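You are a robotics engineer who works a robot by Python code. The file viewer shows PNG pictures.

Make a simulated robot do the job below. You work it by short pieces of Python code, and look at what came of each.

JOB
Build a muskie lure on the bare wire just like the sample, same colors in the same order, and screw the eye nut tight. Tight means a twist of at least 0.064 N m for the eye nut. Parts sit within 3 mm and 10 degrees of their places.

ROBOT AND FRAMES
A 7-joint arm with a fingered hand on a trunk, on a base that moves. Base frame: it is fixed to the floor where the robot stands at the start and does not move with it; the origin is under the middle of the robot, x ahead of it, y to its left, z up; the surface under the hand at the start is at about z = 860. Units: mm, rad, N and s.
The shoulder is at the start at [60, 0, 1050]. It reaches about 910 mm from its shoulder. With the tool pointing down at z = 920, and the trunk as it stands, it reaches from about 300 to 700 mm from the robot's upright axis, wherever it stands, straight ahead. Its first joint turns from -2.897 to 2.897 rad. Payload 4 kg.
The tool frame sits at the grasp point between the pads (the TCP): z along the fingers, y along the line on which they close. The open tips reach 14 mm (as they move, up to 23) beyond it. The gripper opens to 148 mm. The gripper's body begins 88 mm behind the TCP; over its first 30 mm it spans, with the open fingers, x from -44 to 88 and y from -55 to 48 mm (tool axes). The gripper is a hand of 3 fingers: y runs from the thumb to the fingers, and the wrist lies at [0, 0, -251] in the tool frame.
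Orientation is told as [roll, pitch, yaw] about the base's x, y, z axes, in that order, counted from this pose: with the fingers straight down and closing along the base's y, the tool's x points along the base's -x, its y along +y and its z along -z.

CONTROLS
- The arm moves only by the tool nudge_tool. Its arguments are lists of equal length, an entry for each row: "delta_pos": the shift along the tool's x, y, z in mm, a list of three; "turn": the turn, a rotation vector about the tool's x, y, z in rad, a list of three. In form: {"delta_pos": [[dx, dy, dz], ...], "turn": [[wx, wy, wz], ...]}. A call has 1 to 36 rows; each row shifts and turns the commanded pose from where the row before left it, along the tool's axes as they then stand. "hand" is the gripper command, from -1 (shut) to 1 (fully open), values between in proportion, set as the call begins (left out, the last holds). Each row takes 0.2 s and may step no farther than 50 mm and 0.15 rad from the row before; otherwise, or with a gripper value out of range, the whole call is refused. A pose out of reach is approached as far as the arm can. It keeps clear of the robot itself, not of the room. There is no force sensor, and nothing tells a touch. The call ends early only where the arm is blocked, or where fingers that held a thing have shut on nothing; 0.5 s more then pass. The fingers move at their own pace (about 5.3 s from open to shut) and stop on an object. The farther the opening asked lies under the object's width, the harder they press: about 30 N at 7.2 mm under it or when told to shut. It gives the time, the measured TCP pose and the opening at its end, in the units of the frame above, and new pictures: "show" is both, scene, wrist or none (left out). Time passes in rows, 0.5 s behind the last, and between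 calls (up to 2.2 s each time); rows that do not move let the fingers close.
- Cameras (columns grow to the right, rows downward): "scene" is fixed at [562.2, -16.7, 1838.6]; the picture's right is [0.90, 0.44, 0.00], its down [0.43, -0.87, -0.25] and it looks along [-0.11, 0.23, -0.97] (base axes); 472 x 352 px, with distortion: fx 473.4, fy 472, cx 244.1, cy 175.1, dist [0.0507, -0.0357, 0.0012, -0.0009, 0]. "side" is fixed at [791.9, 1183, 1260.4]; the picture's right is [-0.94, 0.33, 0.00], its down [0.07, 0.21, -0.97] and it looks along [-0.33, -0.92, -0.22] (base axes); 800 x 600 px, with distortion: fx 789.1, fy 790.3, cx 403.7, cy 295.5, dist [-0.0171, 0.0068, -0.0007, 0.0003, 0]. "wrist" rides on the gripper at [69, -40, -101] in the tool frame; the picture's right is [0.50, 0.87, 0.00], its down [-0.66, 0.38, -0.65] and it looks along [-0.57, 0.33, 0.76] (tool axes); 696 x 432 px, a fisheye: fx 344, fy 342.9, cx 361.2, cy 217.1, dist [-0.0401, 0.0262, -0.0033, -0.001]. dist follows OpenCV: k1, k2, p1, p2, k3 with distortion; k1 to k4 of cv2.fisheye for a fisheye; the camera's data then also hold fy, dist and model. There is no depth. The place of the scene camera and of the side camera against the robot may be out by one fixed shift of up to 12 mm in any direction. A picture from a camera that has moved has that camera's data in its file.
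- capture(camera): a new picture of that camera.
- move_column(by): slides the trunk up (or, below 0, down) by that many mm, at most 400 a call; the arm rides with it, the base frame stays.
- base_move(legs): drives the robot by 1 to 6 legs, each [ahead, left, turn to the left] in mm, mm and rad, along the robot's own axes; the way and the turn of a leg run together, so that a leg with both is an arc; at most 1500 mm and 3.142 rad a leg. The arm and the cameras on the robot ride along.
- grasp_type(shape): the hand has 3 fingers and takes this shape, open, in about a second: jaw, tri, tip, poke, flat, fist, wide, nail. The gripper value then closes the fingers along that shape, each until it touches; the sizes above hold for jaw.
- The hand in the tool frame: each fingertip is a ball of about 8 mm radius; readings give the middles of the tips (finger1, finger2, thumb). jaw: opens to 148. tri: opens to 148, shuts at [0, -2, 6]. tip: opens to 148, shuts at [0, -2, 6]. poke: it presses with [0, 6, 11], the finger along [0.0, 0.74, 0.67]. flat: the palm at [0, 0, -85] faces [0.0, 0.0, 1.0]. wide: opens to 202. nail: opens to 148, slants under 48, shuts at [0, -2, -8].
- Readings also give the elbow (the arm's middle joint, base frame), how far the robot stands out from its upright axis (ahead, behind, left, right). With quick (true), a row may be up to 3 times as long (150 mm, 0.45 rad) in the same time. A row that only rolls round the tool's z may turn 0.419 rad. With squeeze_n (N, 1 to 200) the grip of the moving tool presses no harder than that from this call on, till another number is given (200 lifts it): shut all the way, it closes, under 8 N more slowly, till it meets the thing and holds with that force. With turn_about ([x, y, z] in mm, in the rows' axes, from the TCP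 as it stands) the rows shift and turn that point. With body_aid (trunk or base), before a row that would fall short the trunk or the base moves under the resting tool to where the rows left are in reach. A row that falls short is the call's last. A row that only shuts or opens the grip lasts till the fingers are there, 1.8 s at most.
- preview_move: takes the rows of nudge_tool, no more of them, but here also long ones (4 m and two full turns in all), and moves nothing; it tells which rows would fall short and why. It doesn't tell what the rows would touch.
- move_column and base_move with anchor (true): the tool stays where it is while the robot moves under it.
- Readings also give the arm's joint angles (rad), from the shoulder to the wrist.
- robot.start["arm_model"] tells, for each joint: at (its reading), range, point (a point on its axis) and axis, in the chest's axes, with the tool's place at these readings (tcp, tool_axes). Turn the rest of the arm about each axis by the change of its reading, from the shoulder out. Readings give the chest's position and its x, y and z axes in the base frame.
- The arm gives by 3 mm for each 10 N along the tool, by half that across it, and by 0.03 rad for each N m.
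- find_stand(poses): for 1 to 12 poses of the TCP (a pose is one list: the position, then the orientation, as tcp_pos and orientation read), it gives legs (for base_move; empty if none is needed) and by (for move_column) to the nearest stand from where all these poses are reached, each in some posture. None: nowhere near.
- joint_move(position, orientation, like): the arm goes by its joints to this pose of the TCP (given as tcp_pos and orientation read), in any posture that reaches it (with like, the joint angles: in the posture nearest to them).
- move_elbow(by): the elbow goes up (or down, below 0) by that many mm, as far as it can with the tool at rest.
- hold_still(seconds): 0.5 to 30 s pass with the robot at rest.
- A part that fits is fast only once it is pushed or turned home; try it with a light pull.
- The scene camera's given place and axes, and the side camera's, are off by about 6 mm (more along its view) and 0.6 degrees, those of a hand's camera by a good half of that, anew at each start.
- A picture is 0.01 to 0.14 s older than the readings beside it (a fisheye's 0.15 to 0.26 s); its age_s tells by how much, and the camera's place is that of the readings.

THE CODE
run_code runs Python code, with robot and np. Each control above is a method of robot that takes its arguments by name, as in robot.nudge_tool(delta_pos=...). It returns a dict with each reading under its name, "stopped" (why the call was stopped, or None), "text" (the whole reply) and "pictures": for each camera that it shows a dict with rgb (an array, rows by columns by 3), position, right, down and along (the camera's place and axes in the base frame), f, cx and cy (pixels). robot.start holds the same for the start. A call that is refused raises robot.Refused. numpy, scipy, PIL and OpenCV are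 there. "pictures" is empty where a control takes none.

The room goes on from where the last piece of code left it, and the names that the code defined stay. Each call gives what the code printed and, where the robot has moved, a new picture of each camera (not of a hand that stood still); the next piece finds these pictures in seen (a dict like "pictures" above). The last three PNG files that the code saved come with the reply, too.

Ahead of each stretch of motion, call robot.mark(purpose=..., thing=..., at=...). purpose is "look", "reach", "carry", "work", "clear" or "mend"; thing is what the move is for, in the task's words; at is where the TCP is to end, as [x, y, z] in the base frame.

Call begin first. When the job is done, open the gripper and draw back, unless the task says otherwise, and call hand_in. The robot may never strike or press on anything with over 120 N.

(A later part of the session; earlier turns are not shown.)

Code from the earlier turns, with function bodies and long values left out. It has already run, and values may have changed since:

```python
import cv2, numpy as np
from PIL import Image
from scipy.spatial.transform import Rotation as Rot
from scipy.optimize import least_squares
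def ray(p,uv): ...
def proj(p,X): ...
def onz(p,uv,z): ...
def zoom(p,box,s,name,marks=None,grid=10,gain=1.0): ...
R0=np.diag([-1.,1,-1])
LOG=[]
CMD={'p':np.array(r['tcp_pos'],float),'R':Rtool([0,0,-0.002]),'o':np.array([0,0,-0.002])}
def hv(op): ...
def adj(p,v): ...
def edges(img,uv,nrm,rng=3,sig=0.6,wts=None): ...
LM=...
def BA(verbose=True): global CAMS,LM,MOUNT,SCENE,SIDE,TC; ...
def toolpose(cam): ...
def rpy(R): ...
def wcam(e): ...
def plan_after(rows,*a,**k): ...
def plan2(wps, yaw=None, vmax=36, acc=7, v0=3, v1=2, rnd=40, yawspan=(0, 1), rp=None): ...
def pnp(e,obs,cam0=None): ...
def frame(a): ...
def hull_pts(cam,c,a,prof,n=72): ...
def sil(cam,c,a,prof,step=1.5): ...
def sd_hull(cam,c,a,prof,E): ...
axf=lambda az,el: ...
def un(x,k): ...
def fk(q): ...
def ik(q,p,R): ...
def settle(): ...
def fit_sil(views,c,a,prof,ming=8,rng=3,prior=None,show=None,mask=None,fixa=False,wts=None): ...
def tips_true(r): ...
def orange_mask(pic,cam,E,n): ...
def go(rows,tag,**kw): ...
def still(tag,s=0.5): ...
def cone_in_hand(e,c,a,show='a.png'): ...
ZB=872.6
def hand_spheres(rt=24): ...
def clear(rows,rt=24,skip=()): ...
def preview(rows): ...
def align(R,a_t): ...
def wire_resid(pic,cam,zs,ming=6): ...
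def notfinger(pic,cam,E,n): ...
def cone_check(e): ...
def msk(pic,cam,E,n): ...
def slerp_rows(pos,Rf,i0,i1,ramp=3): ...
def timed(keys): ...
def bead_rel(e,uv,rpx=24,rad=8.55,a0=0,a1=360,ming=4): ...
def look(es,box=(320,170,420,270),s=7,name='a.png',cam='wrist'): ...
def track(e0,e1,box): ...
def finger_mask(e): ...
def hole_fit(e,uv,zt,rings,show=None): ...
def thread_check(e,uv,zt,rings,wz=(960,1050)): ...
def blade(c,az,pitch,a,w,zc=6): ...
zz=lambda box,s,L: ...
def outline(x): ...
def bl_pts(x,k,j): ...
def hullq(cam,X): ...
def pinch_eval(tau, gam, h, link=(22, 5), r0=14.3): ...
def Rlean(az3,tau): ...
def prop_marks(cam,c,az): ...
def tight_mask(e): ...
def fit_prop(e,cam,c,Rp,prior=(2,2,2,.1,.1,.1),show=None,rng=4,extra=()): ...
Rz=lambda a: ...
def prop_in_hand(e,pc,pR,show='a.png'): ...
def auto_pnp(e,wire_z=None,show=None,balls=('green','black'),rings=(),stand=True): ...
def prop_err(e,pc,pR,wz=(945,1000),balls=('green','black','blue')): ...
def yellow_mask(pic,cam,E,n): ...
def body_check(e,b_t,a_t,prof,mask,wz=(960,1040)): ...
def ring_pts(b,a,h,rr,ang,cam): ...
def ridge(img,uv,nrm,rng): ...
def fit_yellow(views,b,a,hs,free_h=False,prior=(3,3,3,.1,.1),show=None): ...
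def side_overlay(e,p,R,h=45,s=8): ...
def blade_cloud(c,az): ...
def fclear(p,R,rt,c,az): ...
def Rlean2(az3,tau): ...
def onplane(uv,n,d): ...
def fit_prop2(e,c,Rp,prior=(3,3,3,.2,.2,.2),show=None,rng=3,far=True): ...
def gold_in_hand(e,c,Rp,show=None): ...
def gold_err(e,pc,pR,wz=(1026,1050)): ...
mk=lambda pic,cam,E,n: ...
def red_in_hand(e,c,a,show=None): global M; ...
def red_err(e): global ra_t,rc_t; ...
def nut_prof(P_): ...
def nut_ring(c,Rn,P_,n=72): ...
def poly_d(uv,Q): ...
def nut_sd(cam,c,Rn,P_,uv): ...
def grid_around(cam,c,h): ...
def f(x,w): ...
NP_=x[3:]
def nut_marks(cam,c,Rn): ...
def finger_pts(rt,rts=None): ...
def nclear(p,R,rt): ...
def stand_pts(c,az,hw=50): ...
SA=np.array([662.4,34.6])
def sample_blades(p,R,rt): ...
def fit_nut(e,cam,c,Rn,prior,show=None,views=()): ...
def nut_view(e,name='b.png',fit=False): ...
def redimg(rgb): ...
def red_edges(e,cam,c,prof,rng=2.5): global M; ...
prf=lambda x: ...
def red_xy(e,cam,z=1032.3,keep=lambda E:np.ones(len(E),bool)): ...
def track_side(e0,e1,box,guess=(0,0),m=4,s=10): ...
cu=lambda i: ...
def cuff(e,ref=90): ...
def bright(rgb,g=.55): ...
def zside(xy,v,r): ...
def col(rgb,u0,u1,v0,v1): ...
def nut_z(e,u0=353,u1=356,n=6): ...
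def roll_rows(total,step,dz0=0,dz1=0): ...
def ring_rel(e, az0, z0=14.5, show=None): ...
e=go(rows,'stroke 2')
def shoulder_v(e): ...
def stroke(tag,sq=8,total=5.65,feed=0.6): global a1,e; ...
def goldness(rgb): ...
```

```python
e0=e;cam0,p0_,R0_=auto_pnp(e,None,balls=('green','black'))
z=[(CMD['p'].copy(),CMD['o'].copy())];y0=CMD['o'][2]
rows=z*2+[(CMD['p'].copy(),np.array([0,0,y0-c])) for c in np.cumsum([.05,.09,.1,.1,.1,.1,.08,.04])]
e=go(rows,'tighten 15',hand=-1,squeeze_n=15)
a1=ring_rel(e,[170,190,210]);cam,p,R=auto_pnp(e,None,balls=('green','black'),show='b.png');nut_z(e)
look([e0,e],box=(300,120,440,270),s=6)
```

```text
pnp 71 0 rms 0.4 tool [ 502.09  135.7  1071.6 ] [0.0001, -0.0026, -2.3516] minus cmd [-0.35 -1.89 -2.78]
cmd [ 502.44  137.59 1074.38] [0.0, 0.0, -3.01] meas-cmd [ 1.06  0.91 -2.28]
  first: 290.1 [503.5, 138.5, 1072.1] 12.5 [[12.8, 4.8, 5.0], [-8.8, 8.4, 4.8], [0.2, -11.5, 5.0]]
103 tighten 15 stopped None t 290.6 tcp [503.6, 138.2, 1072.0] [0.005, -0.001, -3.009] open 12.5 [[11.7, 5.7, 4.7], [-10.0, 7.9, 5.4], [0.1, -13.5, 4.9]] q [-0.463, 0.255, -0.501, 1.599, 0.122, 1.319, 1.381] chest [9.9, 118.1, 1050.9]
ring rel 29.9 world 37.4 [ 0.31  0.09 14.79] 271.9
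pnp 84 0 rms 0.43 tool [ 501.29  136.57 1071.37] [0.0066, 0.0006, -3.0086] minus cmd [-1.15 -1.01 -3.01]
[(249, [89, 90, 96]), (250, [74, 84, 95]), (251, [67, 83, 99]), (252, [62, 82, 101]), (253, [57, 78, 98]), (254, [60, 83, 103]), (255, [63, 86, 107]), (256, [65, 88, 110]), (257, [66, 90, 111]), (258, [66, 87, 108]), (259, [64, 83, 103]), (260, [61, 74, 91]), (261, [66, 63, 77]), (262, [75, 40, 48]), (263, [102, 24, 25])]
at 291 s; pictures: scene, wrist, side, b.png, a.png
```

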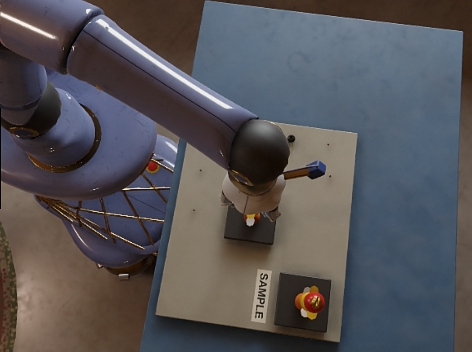

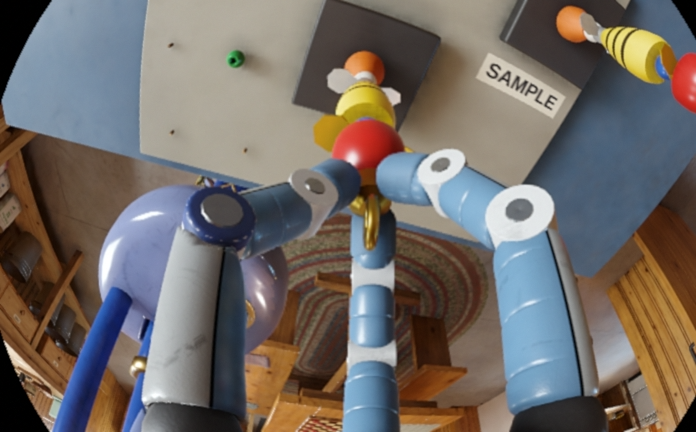

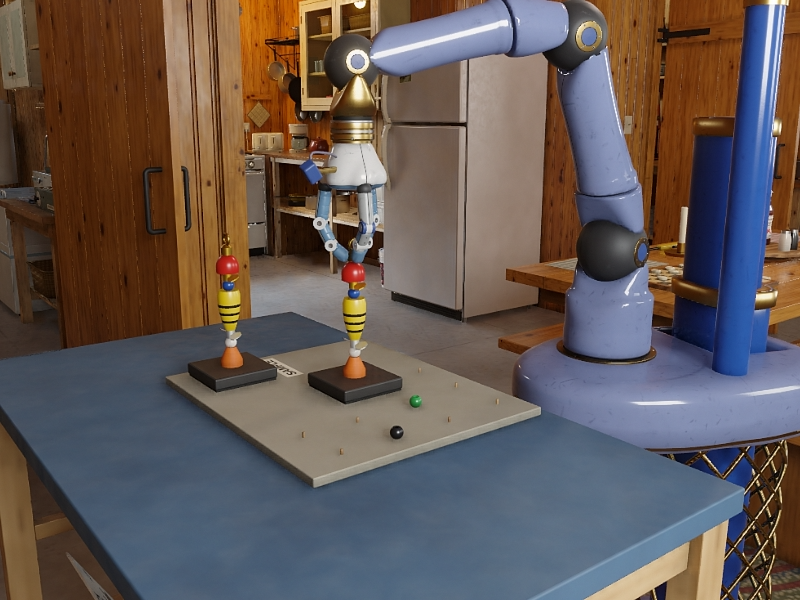

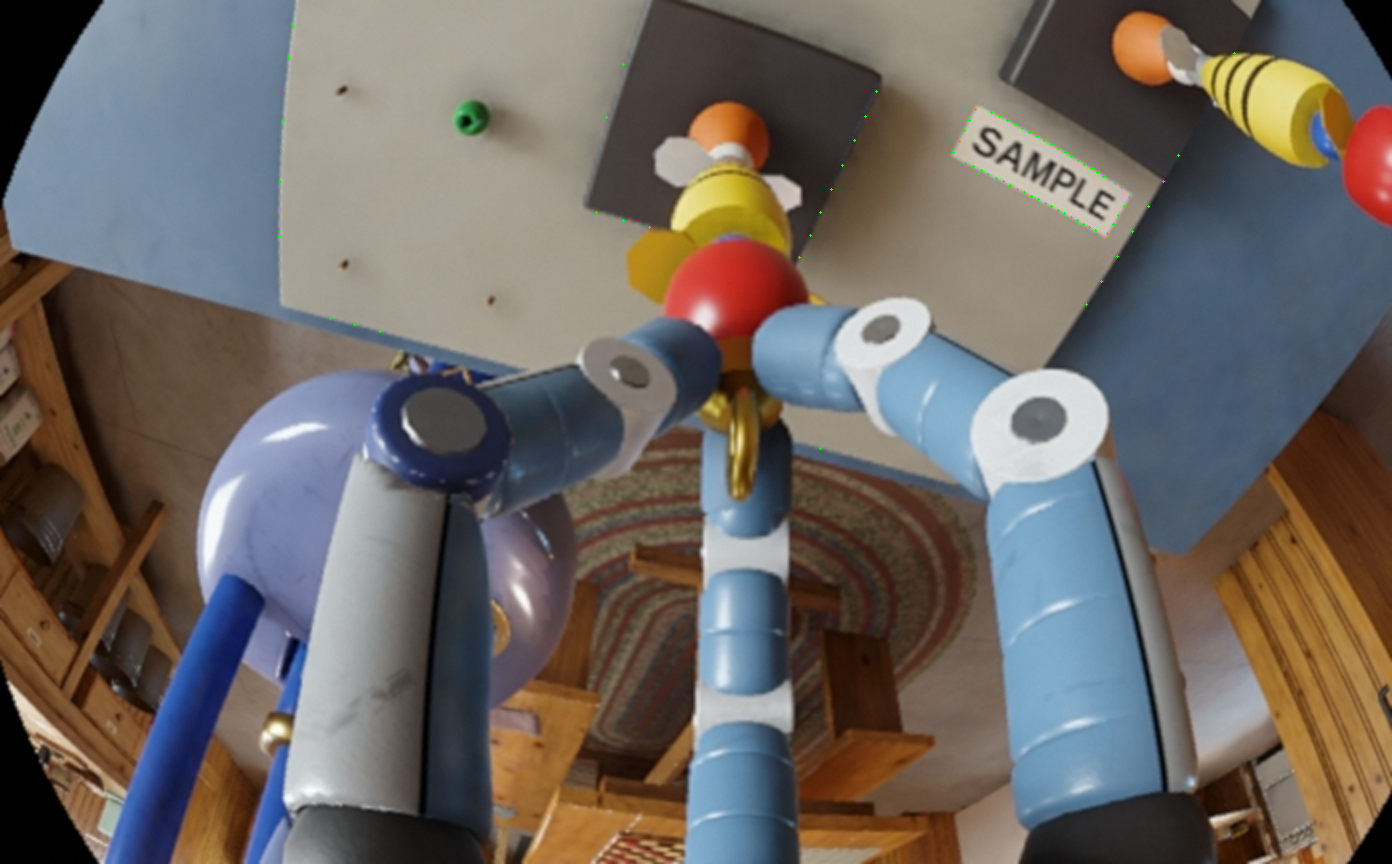

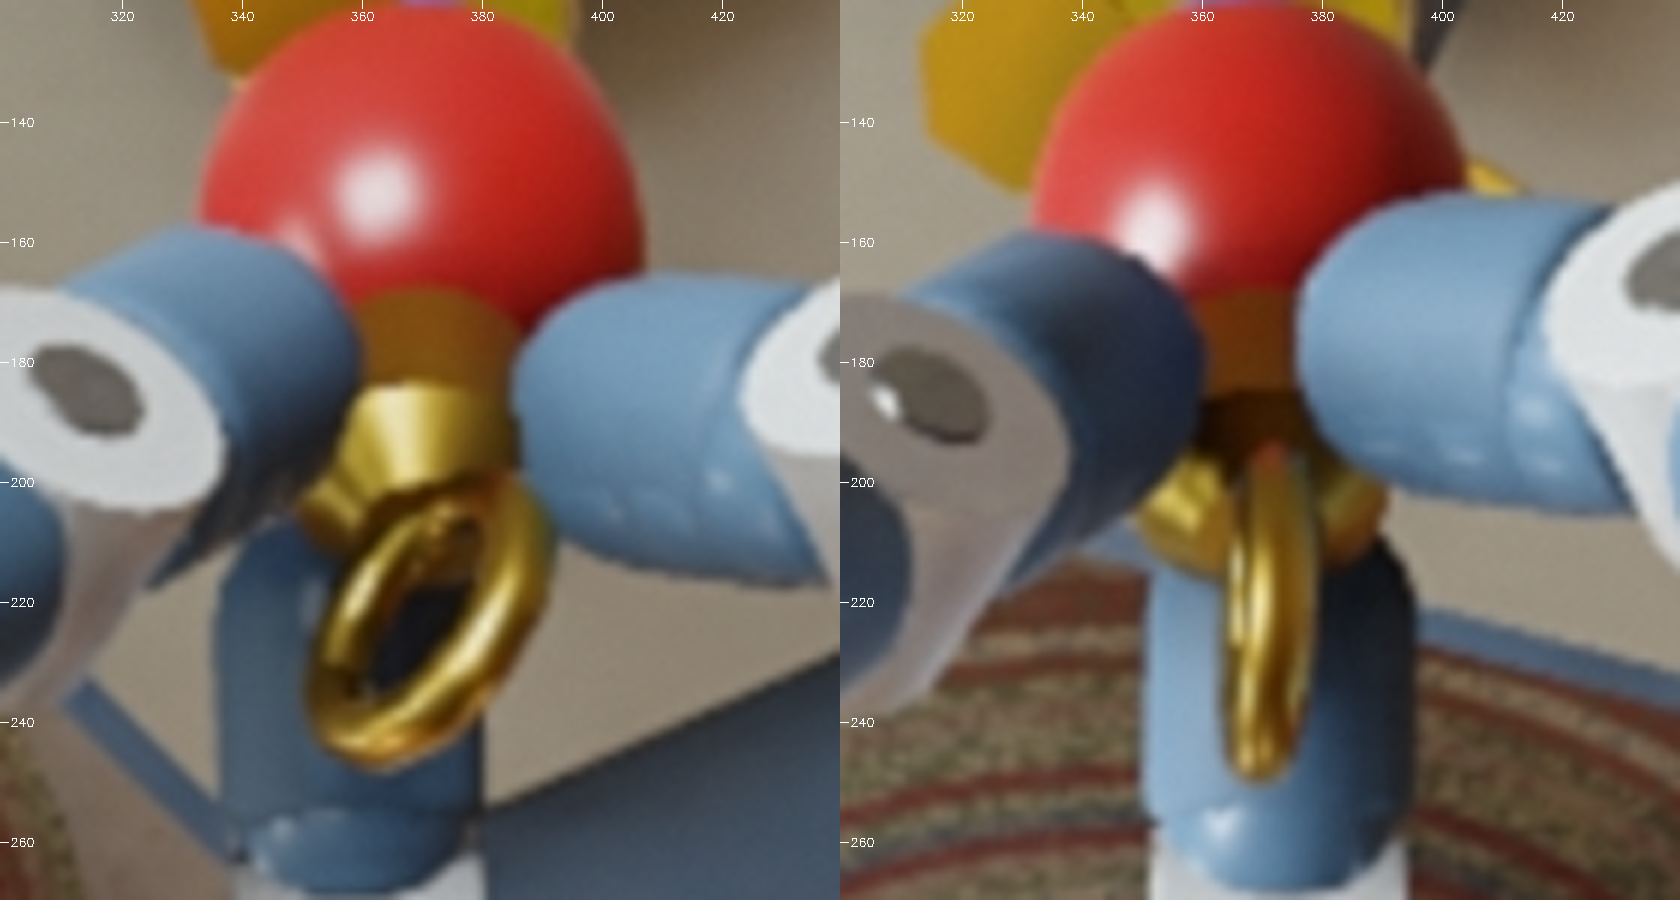

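```python
e0=e;e=still('hold',1.0);a1=ring_rel(e,[28])
def yaw_change(ea,eb):
    g=lambda e:cv2.cvtColor(e['wrist']['rgb'],cv2.COLOR_RGB2GRAY)
    A,B=g(ea),g(eb);B=np.clip(B*(A.mean()/B.mean()),0,255).astype(np.uint8);Mk=(finger_mask(ea)==0)&(finger_mask(eb)==0);yy,xx=np.mgrid[:432,:696];Mk&=np.hypot(xx-361,yy-217)<340
    P0=cv2.goodFeaturesToTrack(A,600,.005,6,mask=cv2.erode(Mk.astype(np.uint8),np.ones((25,25),np.uint8)));P1,st,er=cv2.calcOpticalFlowPyrLK(A,B,P0,None,winSize=(19,19),criteria=(3,50,.001));k=st.ravel()>0;P0=P0[k,0];P1=P1[k,0]
    cam=wcam(ea);X=[];U=[]
    for u,v in zip(P0,P1):
        x=onz(cam,u,ZB);d=ray(cam,u)
        if d[2]>-.05:continue
        l=(x[:2]-LM['bSW'][:2])@np.array([[.95,-.312],[.312,.95]])
        if abs(u[0]-366)<60 and u[1]<260 and u[1]>45:continue
        if -5<l[0]<362 and -5<l[1]<432 and np.linalg.norm(x[:2]-SA)>75:X.append(x);U.append(v)
        elif l[0]<-60:
            x=onz(cam,u,0.)
            if u[0]>240:X.append(x);U.append(v)
    X=np.array(X);U=np.array(U);s=least_squares(lambda v:(proj(adj(cam,v),X)-U).ravel()/.15,np.zeros(6),loss='cauchy',x_scale=[1,1,1,.003,.003,.003])
    pa,Ra=toolpose(cam);pb,Rb=toolpose(adj(cam,s.x));w=Rot.from_matrix(Rb@Ra.T).as_rotvec();print(len(X),'med res',np.median(np.abs(s.fun))*.15,'dp',pb-pa,'rot mrad',(w*1000).round(2))
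yaw_change(e0,e);look([e0,e],box=(300,120,440,270),s=6)
```

```text
104 hold stopped None t 291.6 tcp [503.6, 138.0, 1071.9] [0.005, -0.001, -3.009] open 12.8 [[11.0, 7.2, 4.8], [-9.5, 6.6, 5.9], [0.1, -13.5, 4.9]] q [-0.463, 0.257, -0.501, 1.599, 0.122, 1.319, 1.379] chest [10.0, 118.1, 1050.9]
ring rel 29.9 world 37.4 [-0.06 -0.25 14.82] 310.0
121 med res 0.05796488903911268 dp [ 0.04 -0.39 -0.16] rot mrad [-0.5   0.74  1.26]
at 292 s; pictures: scene, wrist, side, a.png
```

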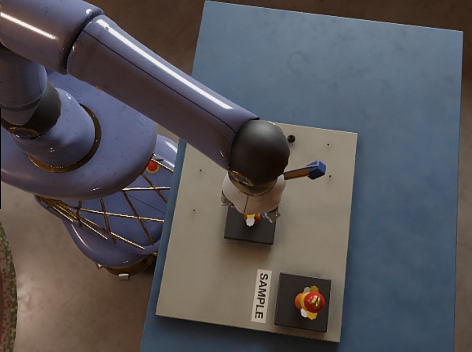

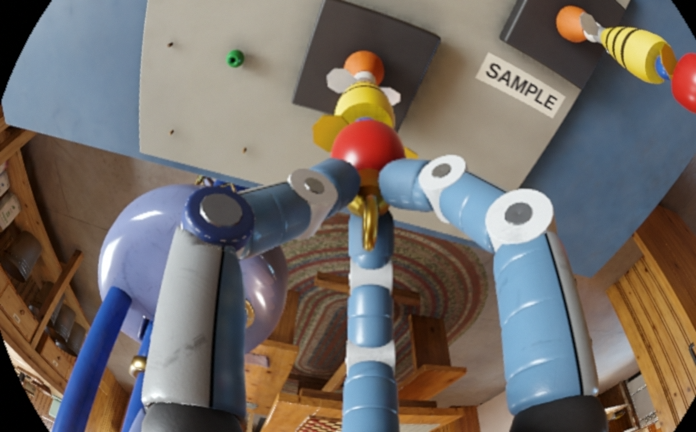

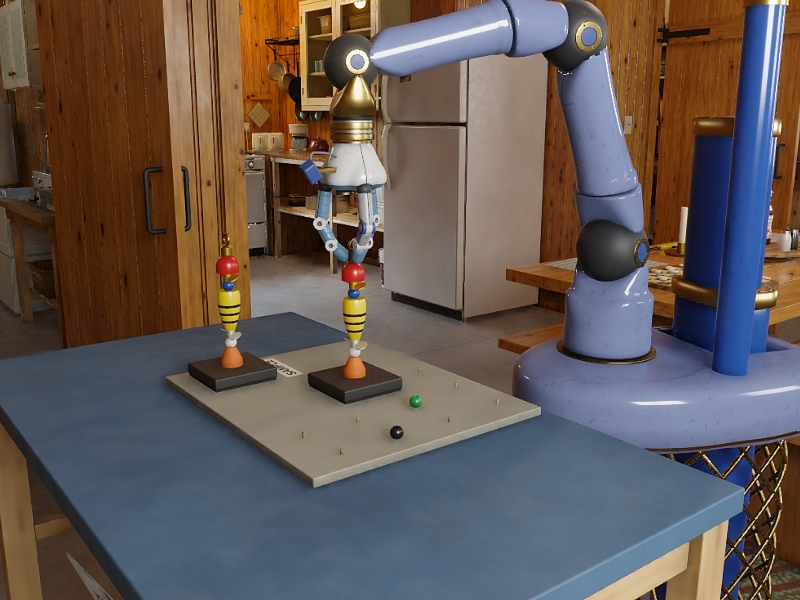

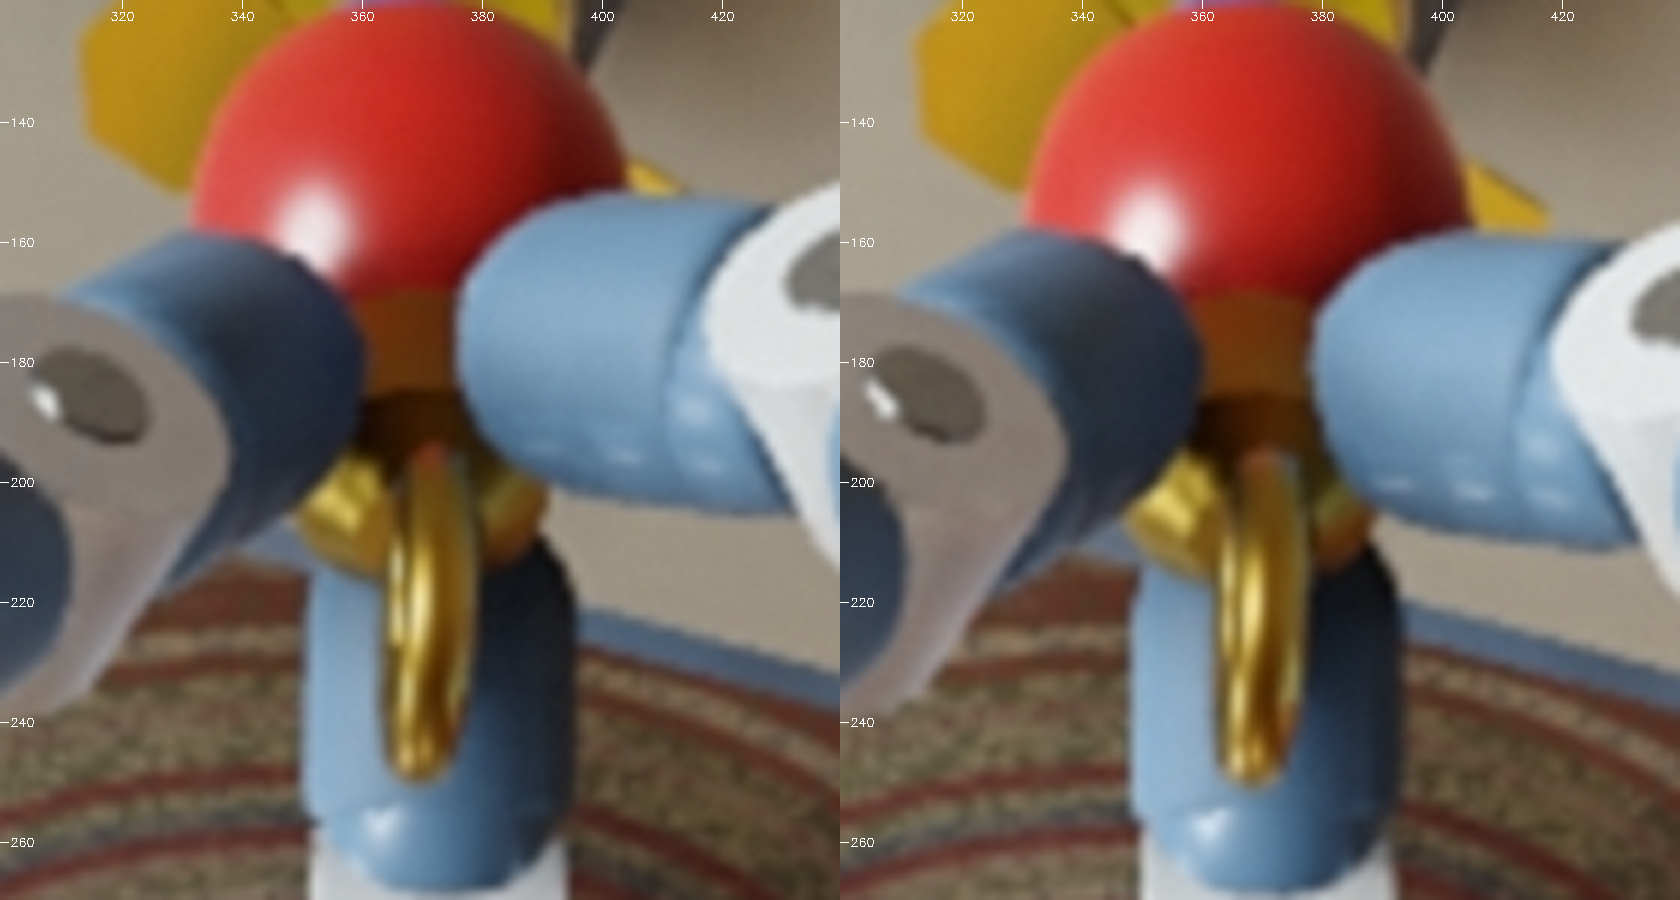

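```python
e1=e;e2=still('hold',0.5);yaw_change(e1,e2)
robot.mark(purpose='clear',thing='eye nut',at=CMD['p'].round(1).tolist())
e=go([(CMD['p'],CMD['o'])],'nut let go',hand=hv(25))
for q in (LOG[103],e1,e2): yaw_change(q,e)
look([e2,e],box=(300,120,440,270),s=6)
```

```text
105 hold stopped None t 292.1 tcp [502.9, 137.4, 1071.1] [0.003, -0.001, -3.007] open 13.9 [[8.9, 6.6, 4.8], [-9.5, 6.6, 5.9], [0.1, -13.5, 4.9]] q [-0.463, 0.255, -0.501, 1.6, 0.122, 1.318, 1.377] chest [10.2, 118.0, 1050.8]
140 med res 0.03840555111372624 dp [ 0.04 -0.29 -0.16] rot mrad [0.05 0.02 0.45]
cmd [ 502.44  137.59 1074.38] [0.0, 0.0, -3.01] meas-cmd [ 1.86 -0.39 -2.18]
  first: 293.6 [504.3, 137.2, 1072.2] 26.3 [[16.8, 11.2, 4.6], [-16.9, 10.1, 5.2], [-0.4, -20.3, 6.2]]
106 nut let go stopped None t 294.1 tcp [504.3, 137.1, 1072.2] [0.003, 0.003, -3.009] open 25.0 [[18.2, 10.7, 5.7], [-17.2, 9.5, 6.0], [-0.4, -20.3, 6.2]] q [-0.463, 0.255, -0.501, 1.597, 0.122, 1.319, 1.381] chest [10.2, 118.1, 1050.9]
109 med res 0.04166596924982003 dp [ 0.21 -0.42  0.46] rot mrad [-0.03 -0.04 -0.99]
125 med res 0.05194598363155478 dp [ 0.16 -0.06  0.65] rot mrad [ 0.52 -0.73 -2.11]
123 med res 0.060047897447589094 dp [0.14 0.23 0.85] rot mrad [ 0.43 -0.77 -2.54]
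at 294 s; pictures: scene, wrist, side, a.png
```

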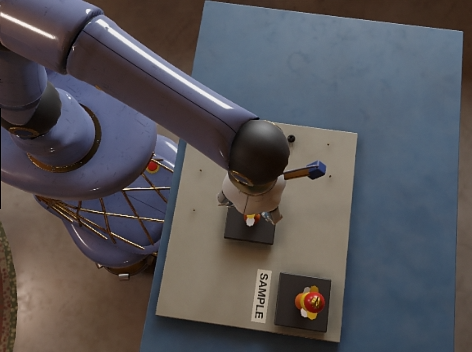

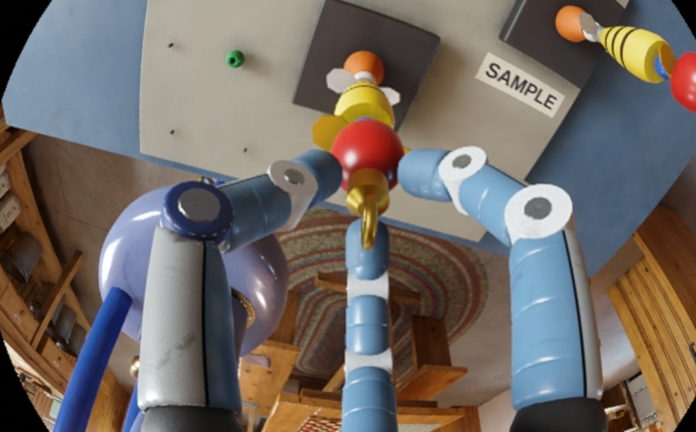

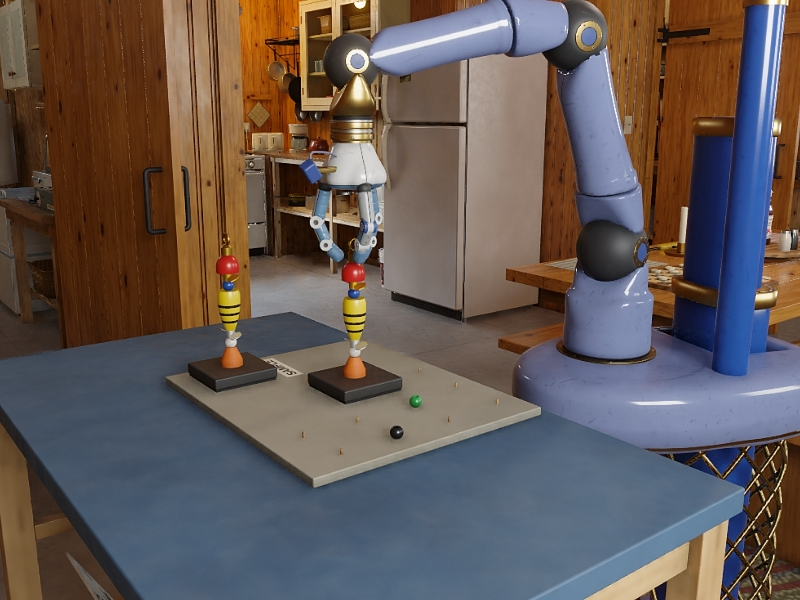

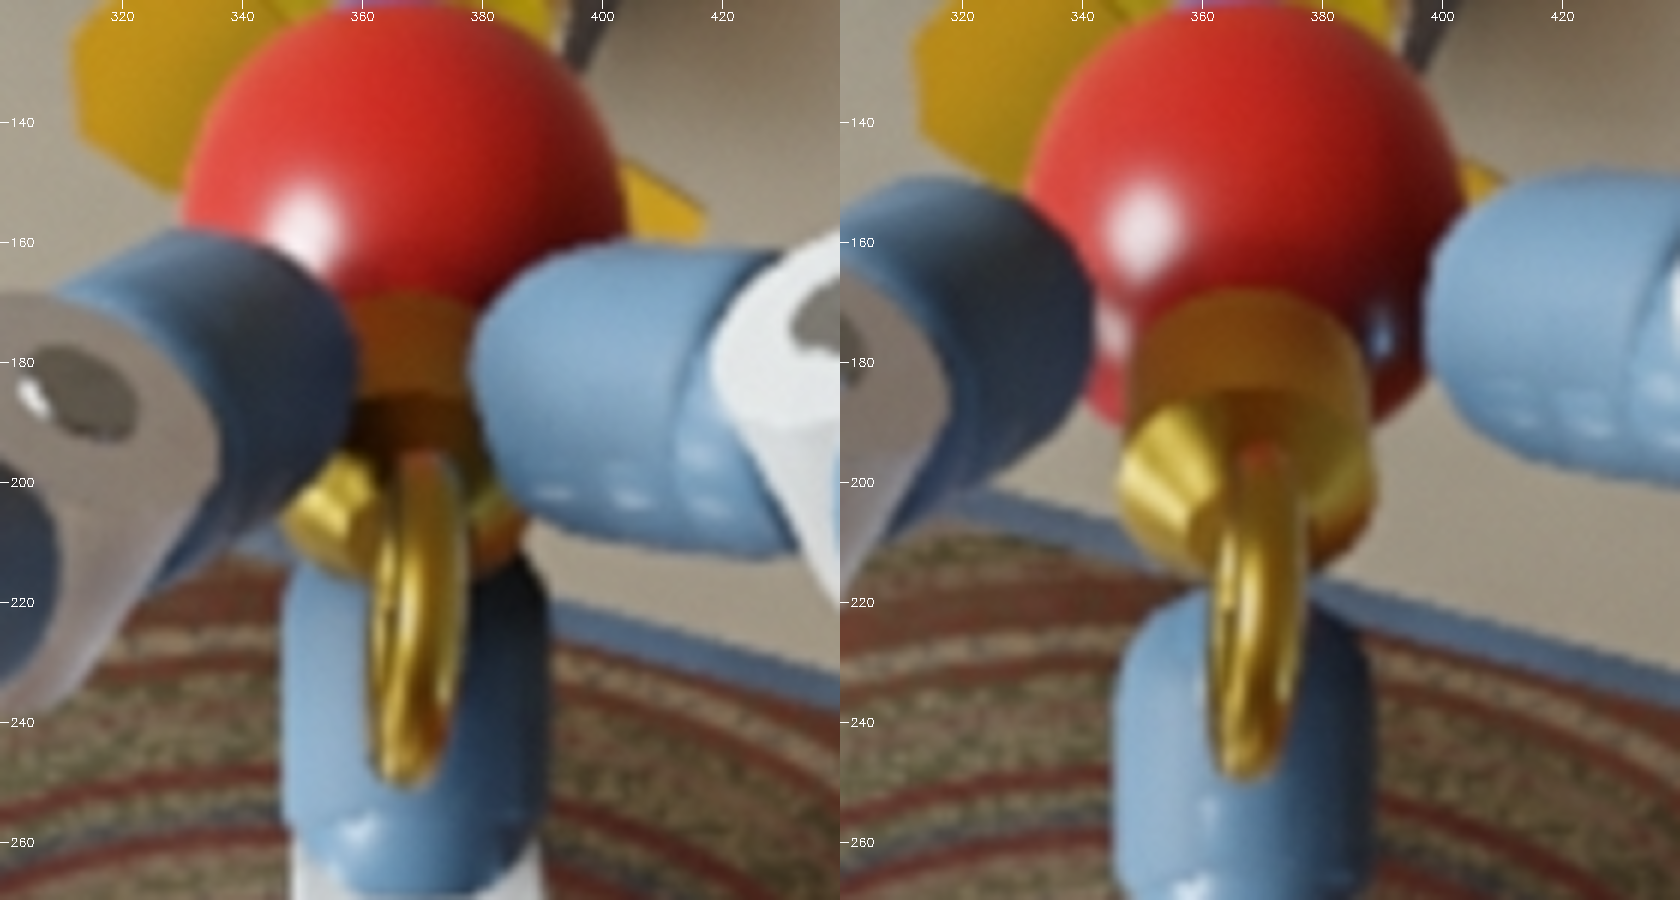

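```python
def ring_edge_fit(e,az0,c0,show=None):
    c=np.array(c0,float);x=np.zeros(4)
    pose=lambda x:(c+x[:3],R0.T@Rz(np.radians(az0)+x[3]))
    g=grid_around(TC,c+[0,0,-22],45).astype(float)
    for it in range(5):
        cc,Rn=pose(x);X=nut_ring(cc,Rn,NP_,72);Q=proj(TC,X);t=np.gradient(Q,axis=0);n=np.c_[t[:,1],-t[:,0]];n/=np.linalg.norm(n,axis=1)[:,None];rp=(1.95*344/np.linalg.norm(X-TC['position'],axis=1))[:,None]
        P_=NP_.copy();P_[6]=1.95;P_[0]=7.5;uv=np.vstack([Q+n*rp,Q-n*rp]);nn=np.vstack([n,n]);k=(nut_sd(TC,cc,Rn,P_,uv)>-.2)|((poly_d(uv,Q)-rp[:,0]).min(1)>-.2)&(np.r_[X[:,2],X[:,2]]<cc[2]-19)
        E,gr=edges(e['wrist']['rgb'],uv[k],nn[k],2 if it<2 else 1.2);E=E[gr>8]
        def f(x):
            X=nut_ring(*pose(x),NP_,72);return np.r_[(poly_d(E,proj(TC,X))-1.95*344/np.linalg.norm(X-TC['position'],axis=1)).min(1)/.5,x/[1,1,.5,.3]]
        x=least_squares(f,x,loss='cauchy',x_scale=[1,1,1,.1]).x
    az=az0+np.degrees(x[3]);print('ring rel %.1f world %.1f'%(az,(az+np.degrees(e['r']['cmd'][1][2]))%180),len(E));return zoom(e['wrist'],(335,185,405,260),9,None,marks=np.vstack([proj(TC,nut_ring(*pose(x),NP_,48)),E]))
Image.fromarray(np.hstack([ring_edge_fit(LOG[102],170.7,[.8,-.2,14]),ring_edge_fit(LOG[103],27,[.3,.1,14]),ring_edge_fit(LOG[106],27,[-.2,-.4,14])])).save('b.png')
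robot.mark(purpose='work',thing='eye nut',at=CMD['p'].round(1).tolist())
eo=e;z=[(CMD['p'].copy(),CMD['o'].copy())];p0=CMD['p'].copy()
e=go(z*4+[(p0+[0,0,d],CMD['o']) for d in (.8,1.6,2.2)],'pull test',hand=-1,squeeze_n=24)
yaw_change(eo,e)
Image.fromarray(np.hstack([zoom(bright(q['side']['rgb']),(335,226,371,272),16,None,grid=5) for q in (eo,e)]+[zoom(e['wrist'],(320,130,420,253),6,None)[:736]])).save('a.png')
```

```text
ring rel 167.5 world 32.9 63
ring rel 24.8 world 32.4 46
ring rel 23.4 world 31.0 46
cmd [ 502.44  137.59 1076.58] [0.0, 0.0, -3.01] meas-cmd [ 1.16 -1.49 -5.18]
  first: 296.8 [503.6, 136.1, 1071.4] 10.3 [[9.9, 5.2, 6.3], [-10.1, 6.0, 4.4], [0.3, -13.5, 6.2]]
107 pull test stopped None t 297.4 tcp [503.6, 136.1, 1071.5] [0.003, 0.001, -3.009] open 10.3 [[9.9, 5.2, 6.3], [-10.1, 6.0, 4.4], [0.3, -13.5, 6.2]] q [-0.463, 0.251, -0.503, 1.6, 0.12, 1.319, 1.379] chest [10.9, 116.4, 1051.0]
121 med res 0.04759237199822053 dp [-0.14 -0.54 -0.36] rot mrad [0.09 0.88 0.54]
at 297 s; pictures: scene, wrist, side, b.png, a.png
```

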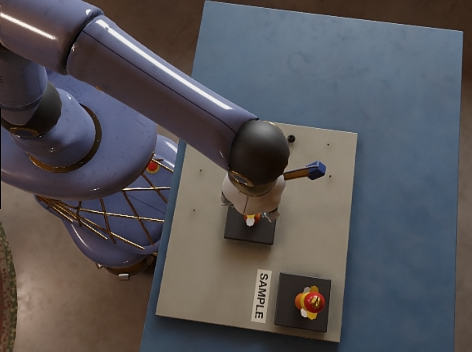

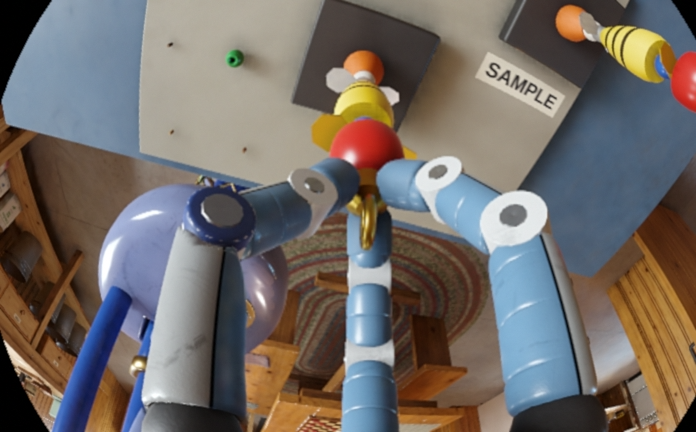

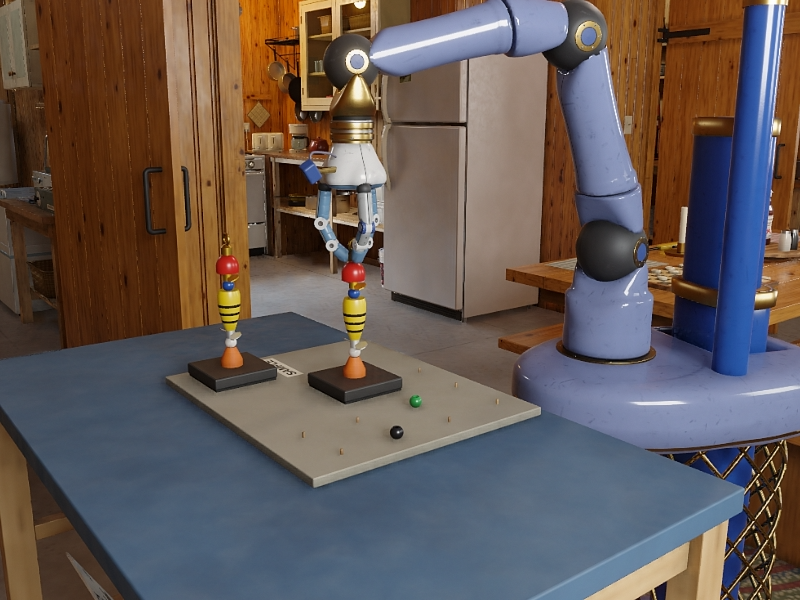

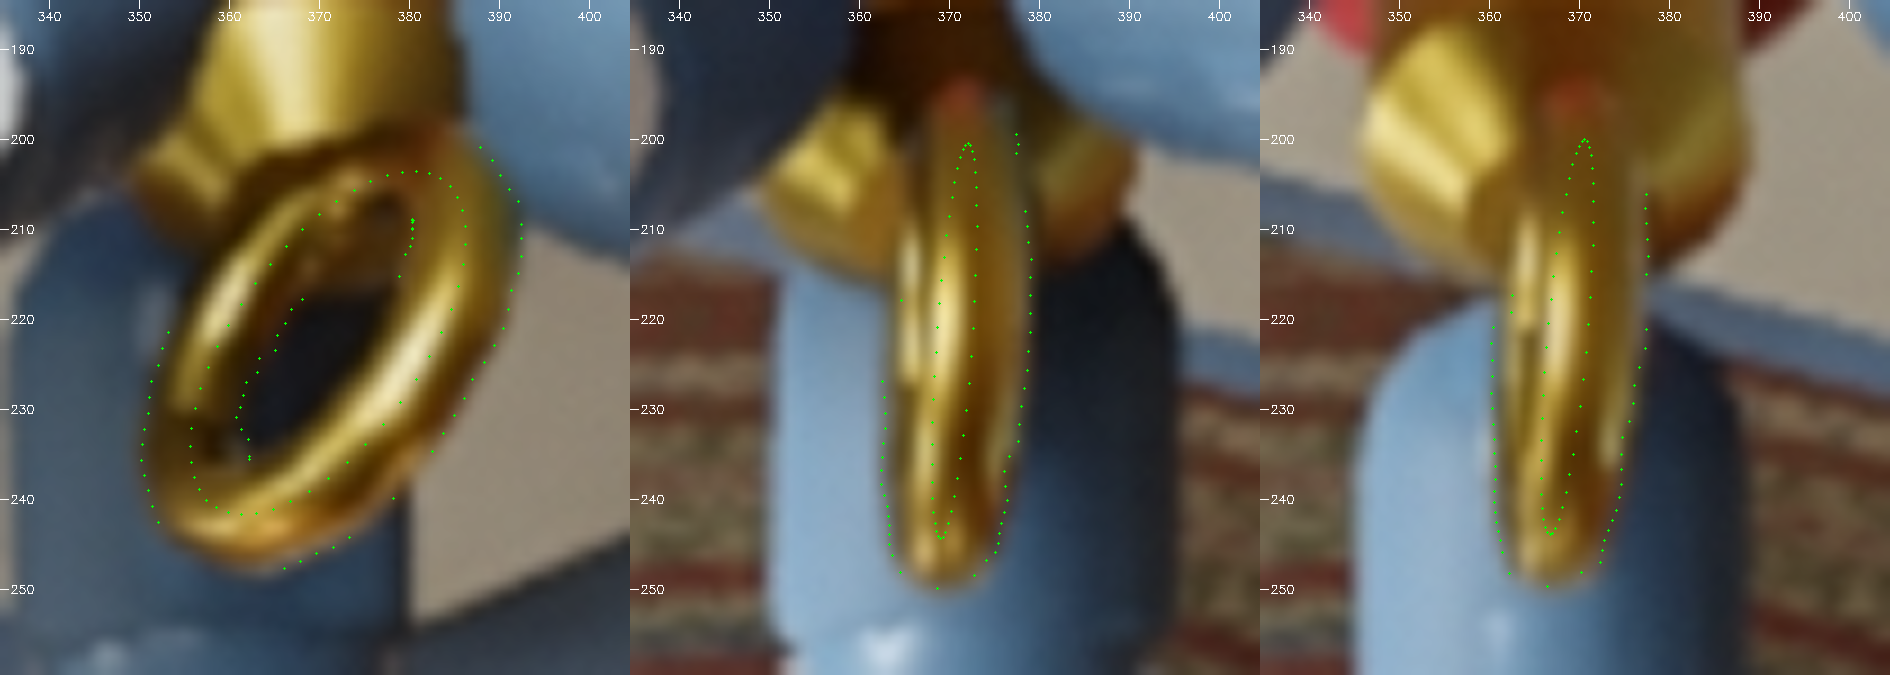

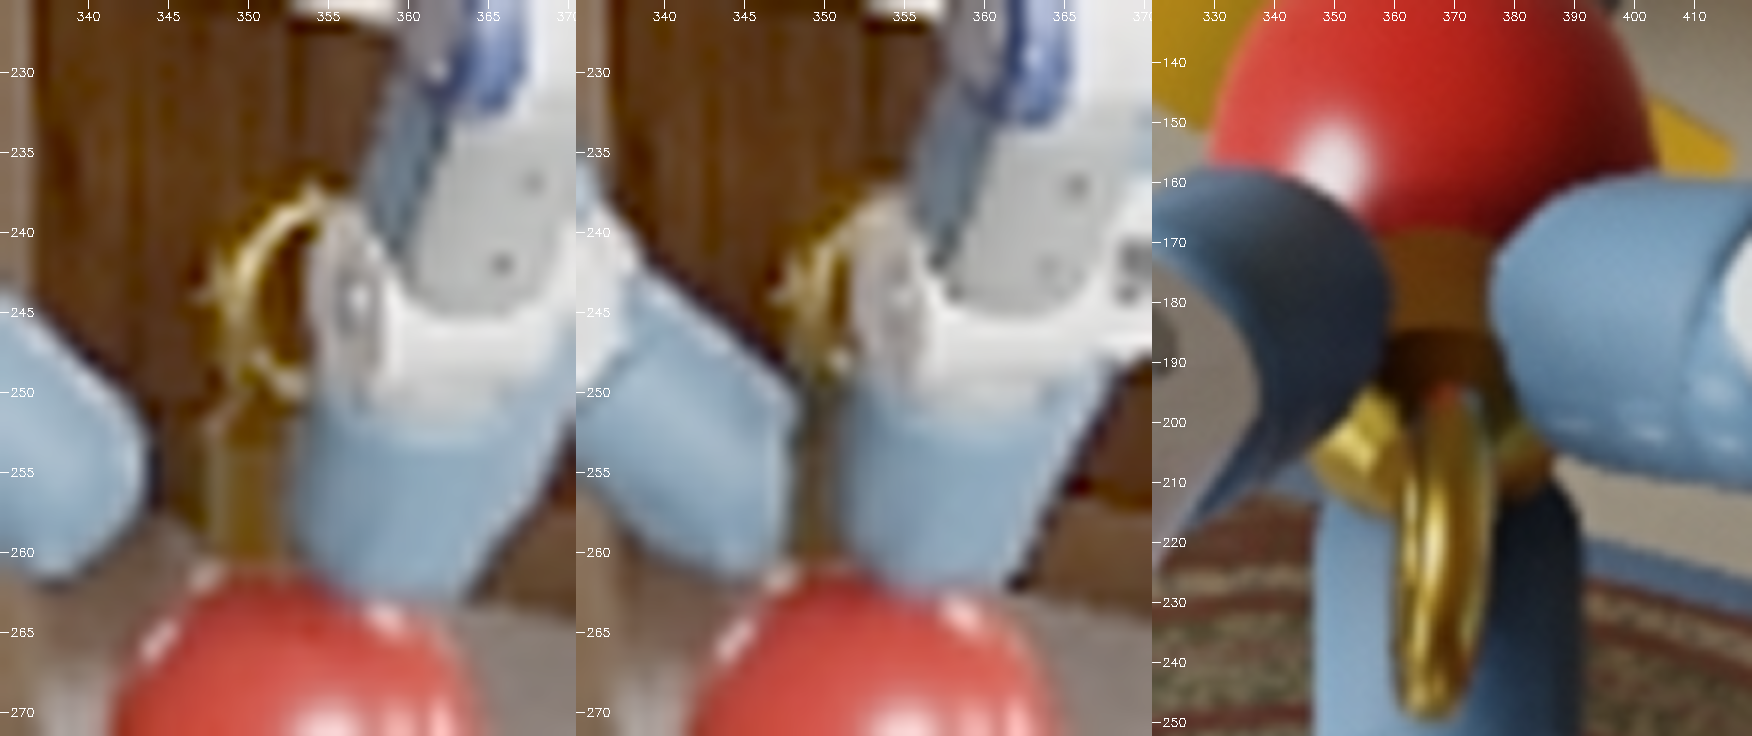

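```python
y0=CMD['o'][2];cs=np.cumsum([0,.04,.07]+[.09]*8+[.06,.03])
rows=[(p0+[0,0,1.0 if i==0 else 0],np.array([0,0,y0-c])) for i,c in enumerate(cs)]
e=go(rows,'tighten 24');ea=e
e=still('hold',1.0);yaw_change(ea,e)
exp=31-np.degrees(CMD['o'][2])-180
Image.fromarray(np.hstack([ring_edge_fit(q,ring_rel(q,[exp,exp-25]),[.2,-.4,14]) for q in (ea,e)])).save('b.png')
look([ea,e],box=(300,120,440,270),s=6)
```

```text
cmd [ 502.44  137.59 1074.38] [0.0, 0.0, -3.93] meas-cmd [ 1.86 -0.69 -3.48]
  first: 300.4 [504.3, 136.9, 1070.9] 11.3 [[13.2, 0.6, 4.2], [-9.5, 6.7, 5.3], [0.1, -12.2, 4.6]]
108 tighten 24 stopped None t 300.9 tcp [504.4, 136.8, 1071.0] [-0.002, 0.005, 2.357] open 11.3 [[11.8, 0.9, 5.3], [-9.5, 6.7, 5.3], [0.1, -12.2, 4.6]] q [-0.606, 0.278, -0.682, 1.602, 0.178, 1.319, 2.251] chest [10.7, 116.4, 1051.0]
109 hold stopped None t 301.9 tcp [503.2, 136.1, 1072.1] [-0.001, 0.007, 2.358] open 11.5 [[10.9, 2.1, 5.2], [-10.8, 7.1, 5.1], [0.5, -11.1, 5.5]] q [-0.604, 0.278, -0.682, 1.602, 0.176, 1.321, 2.248] chest [10.6, 116.1, 1051.0]
148 med res 0.1065568196901836 dp [-0.06 -0.11 -0.76] rot mrad [-2.08  0.44  2.25]
ring rel 67.9 world 22.7 [-0.74  0.77 14.8 ] 333.9
ring rel 69.3 world 24.1 83
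ring rel 64.5 world 19.3 [-0.54  0.76 13.6 ] 355.5
ring rel 63.4 world 18.2 59
at 302 s; pictures: scene, wrist, side, b.png, a.png
```

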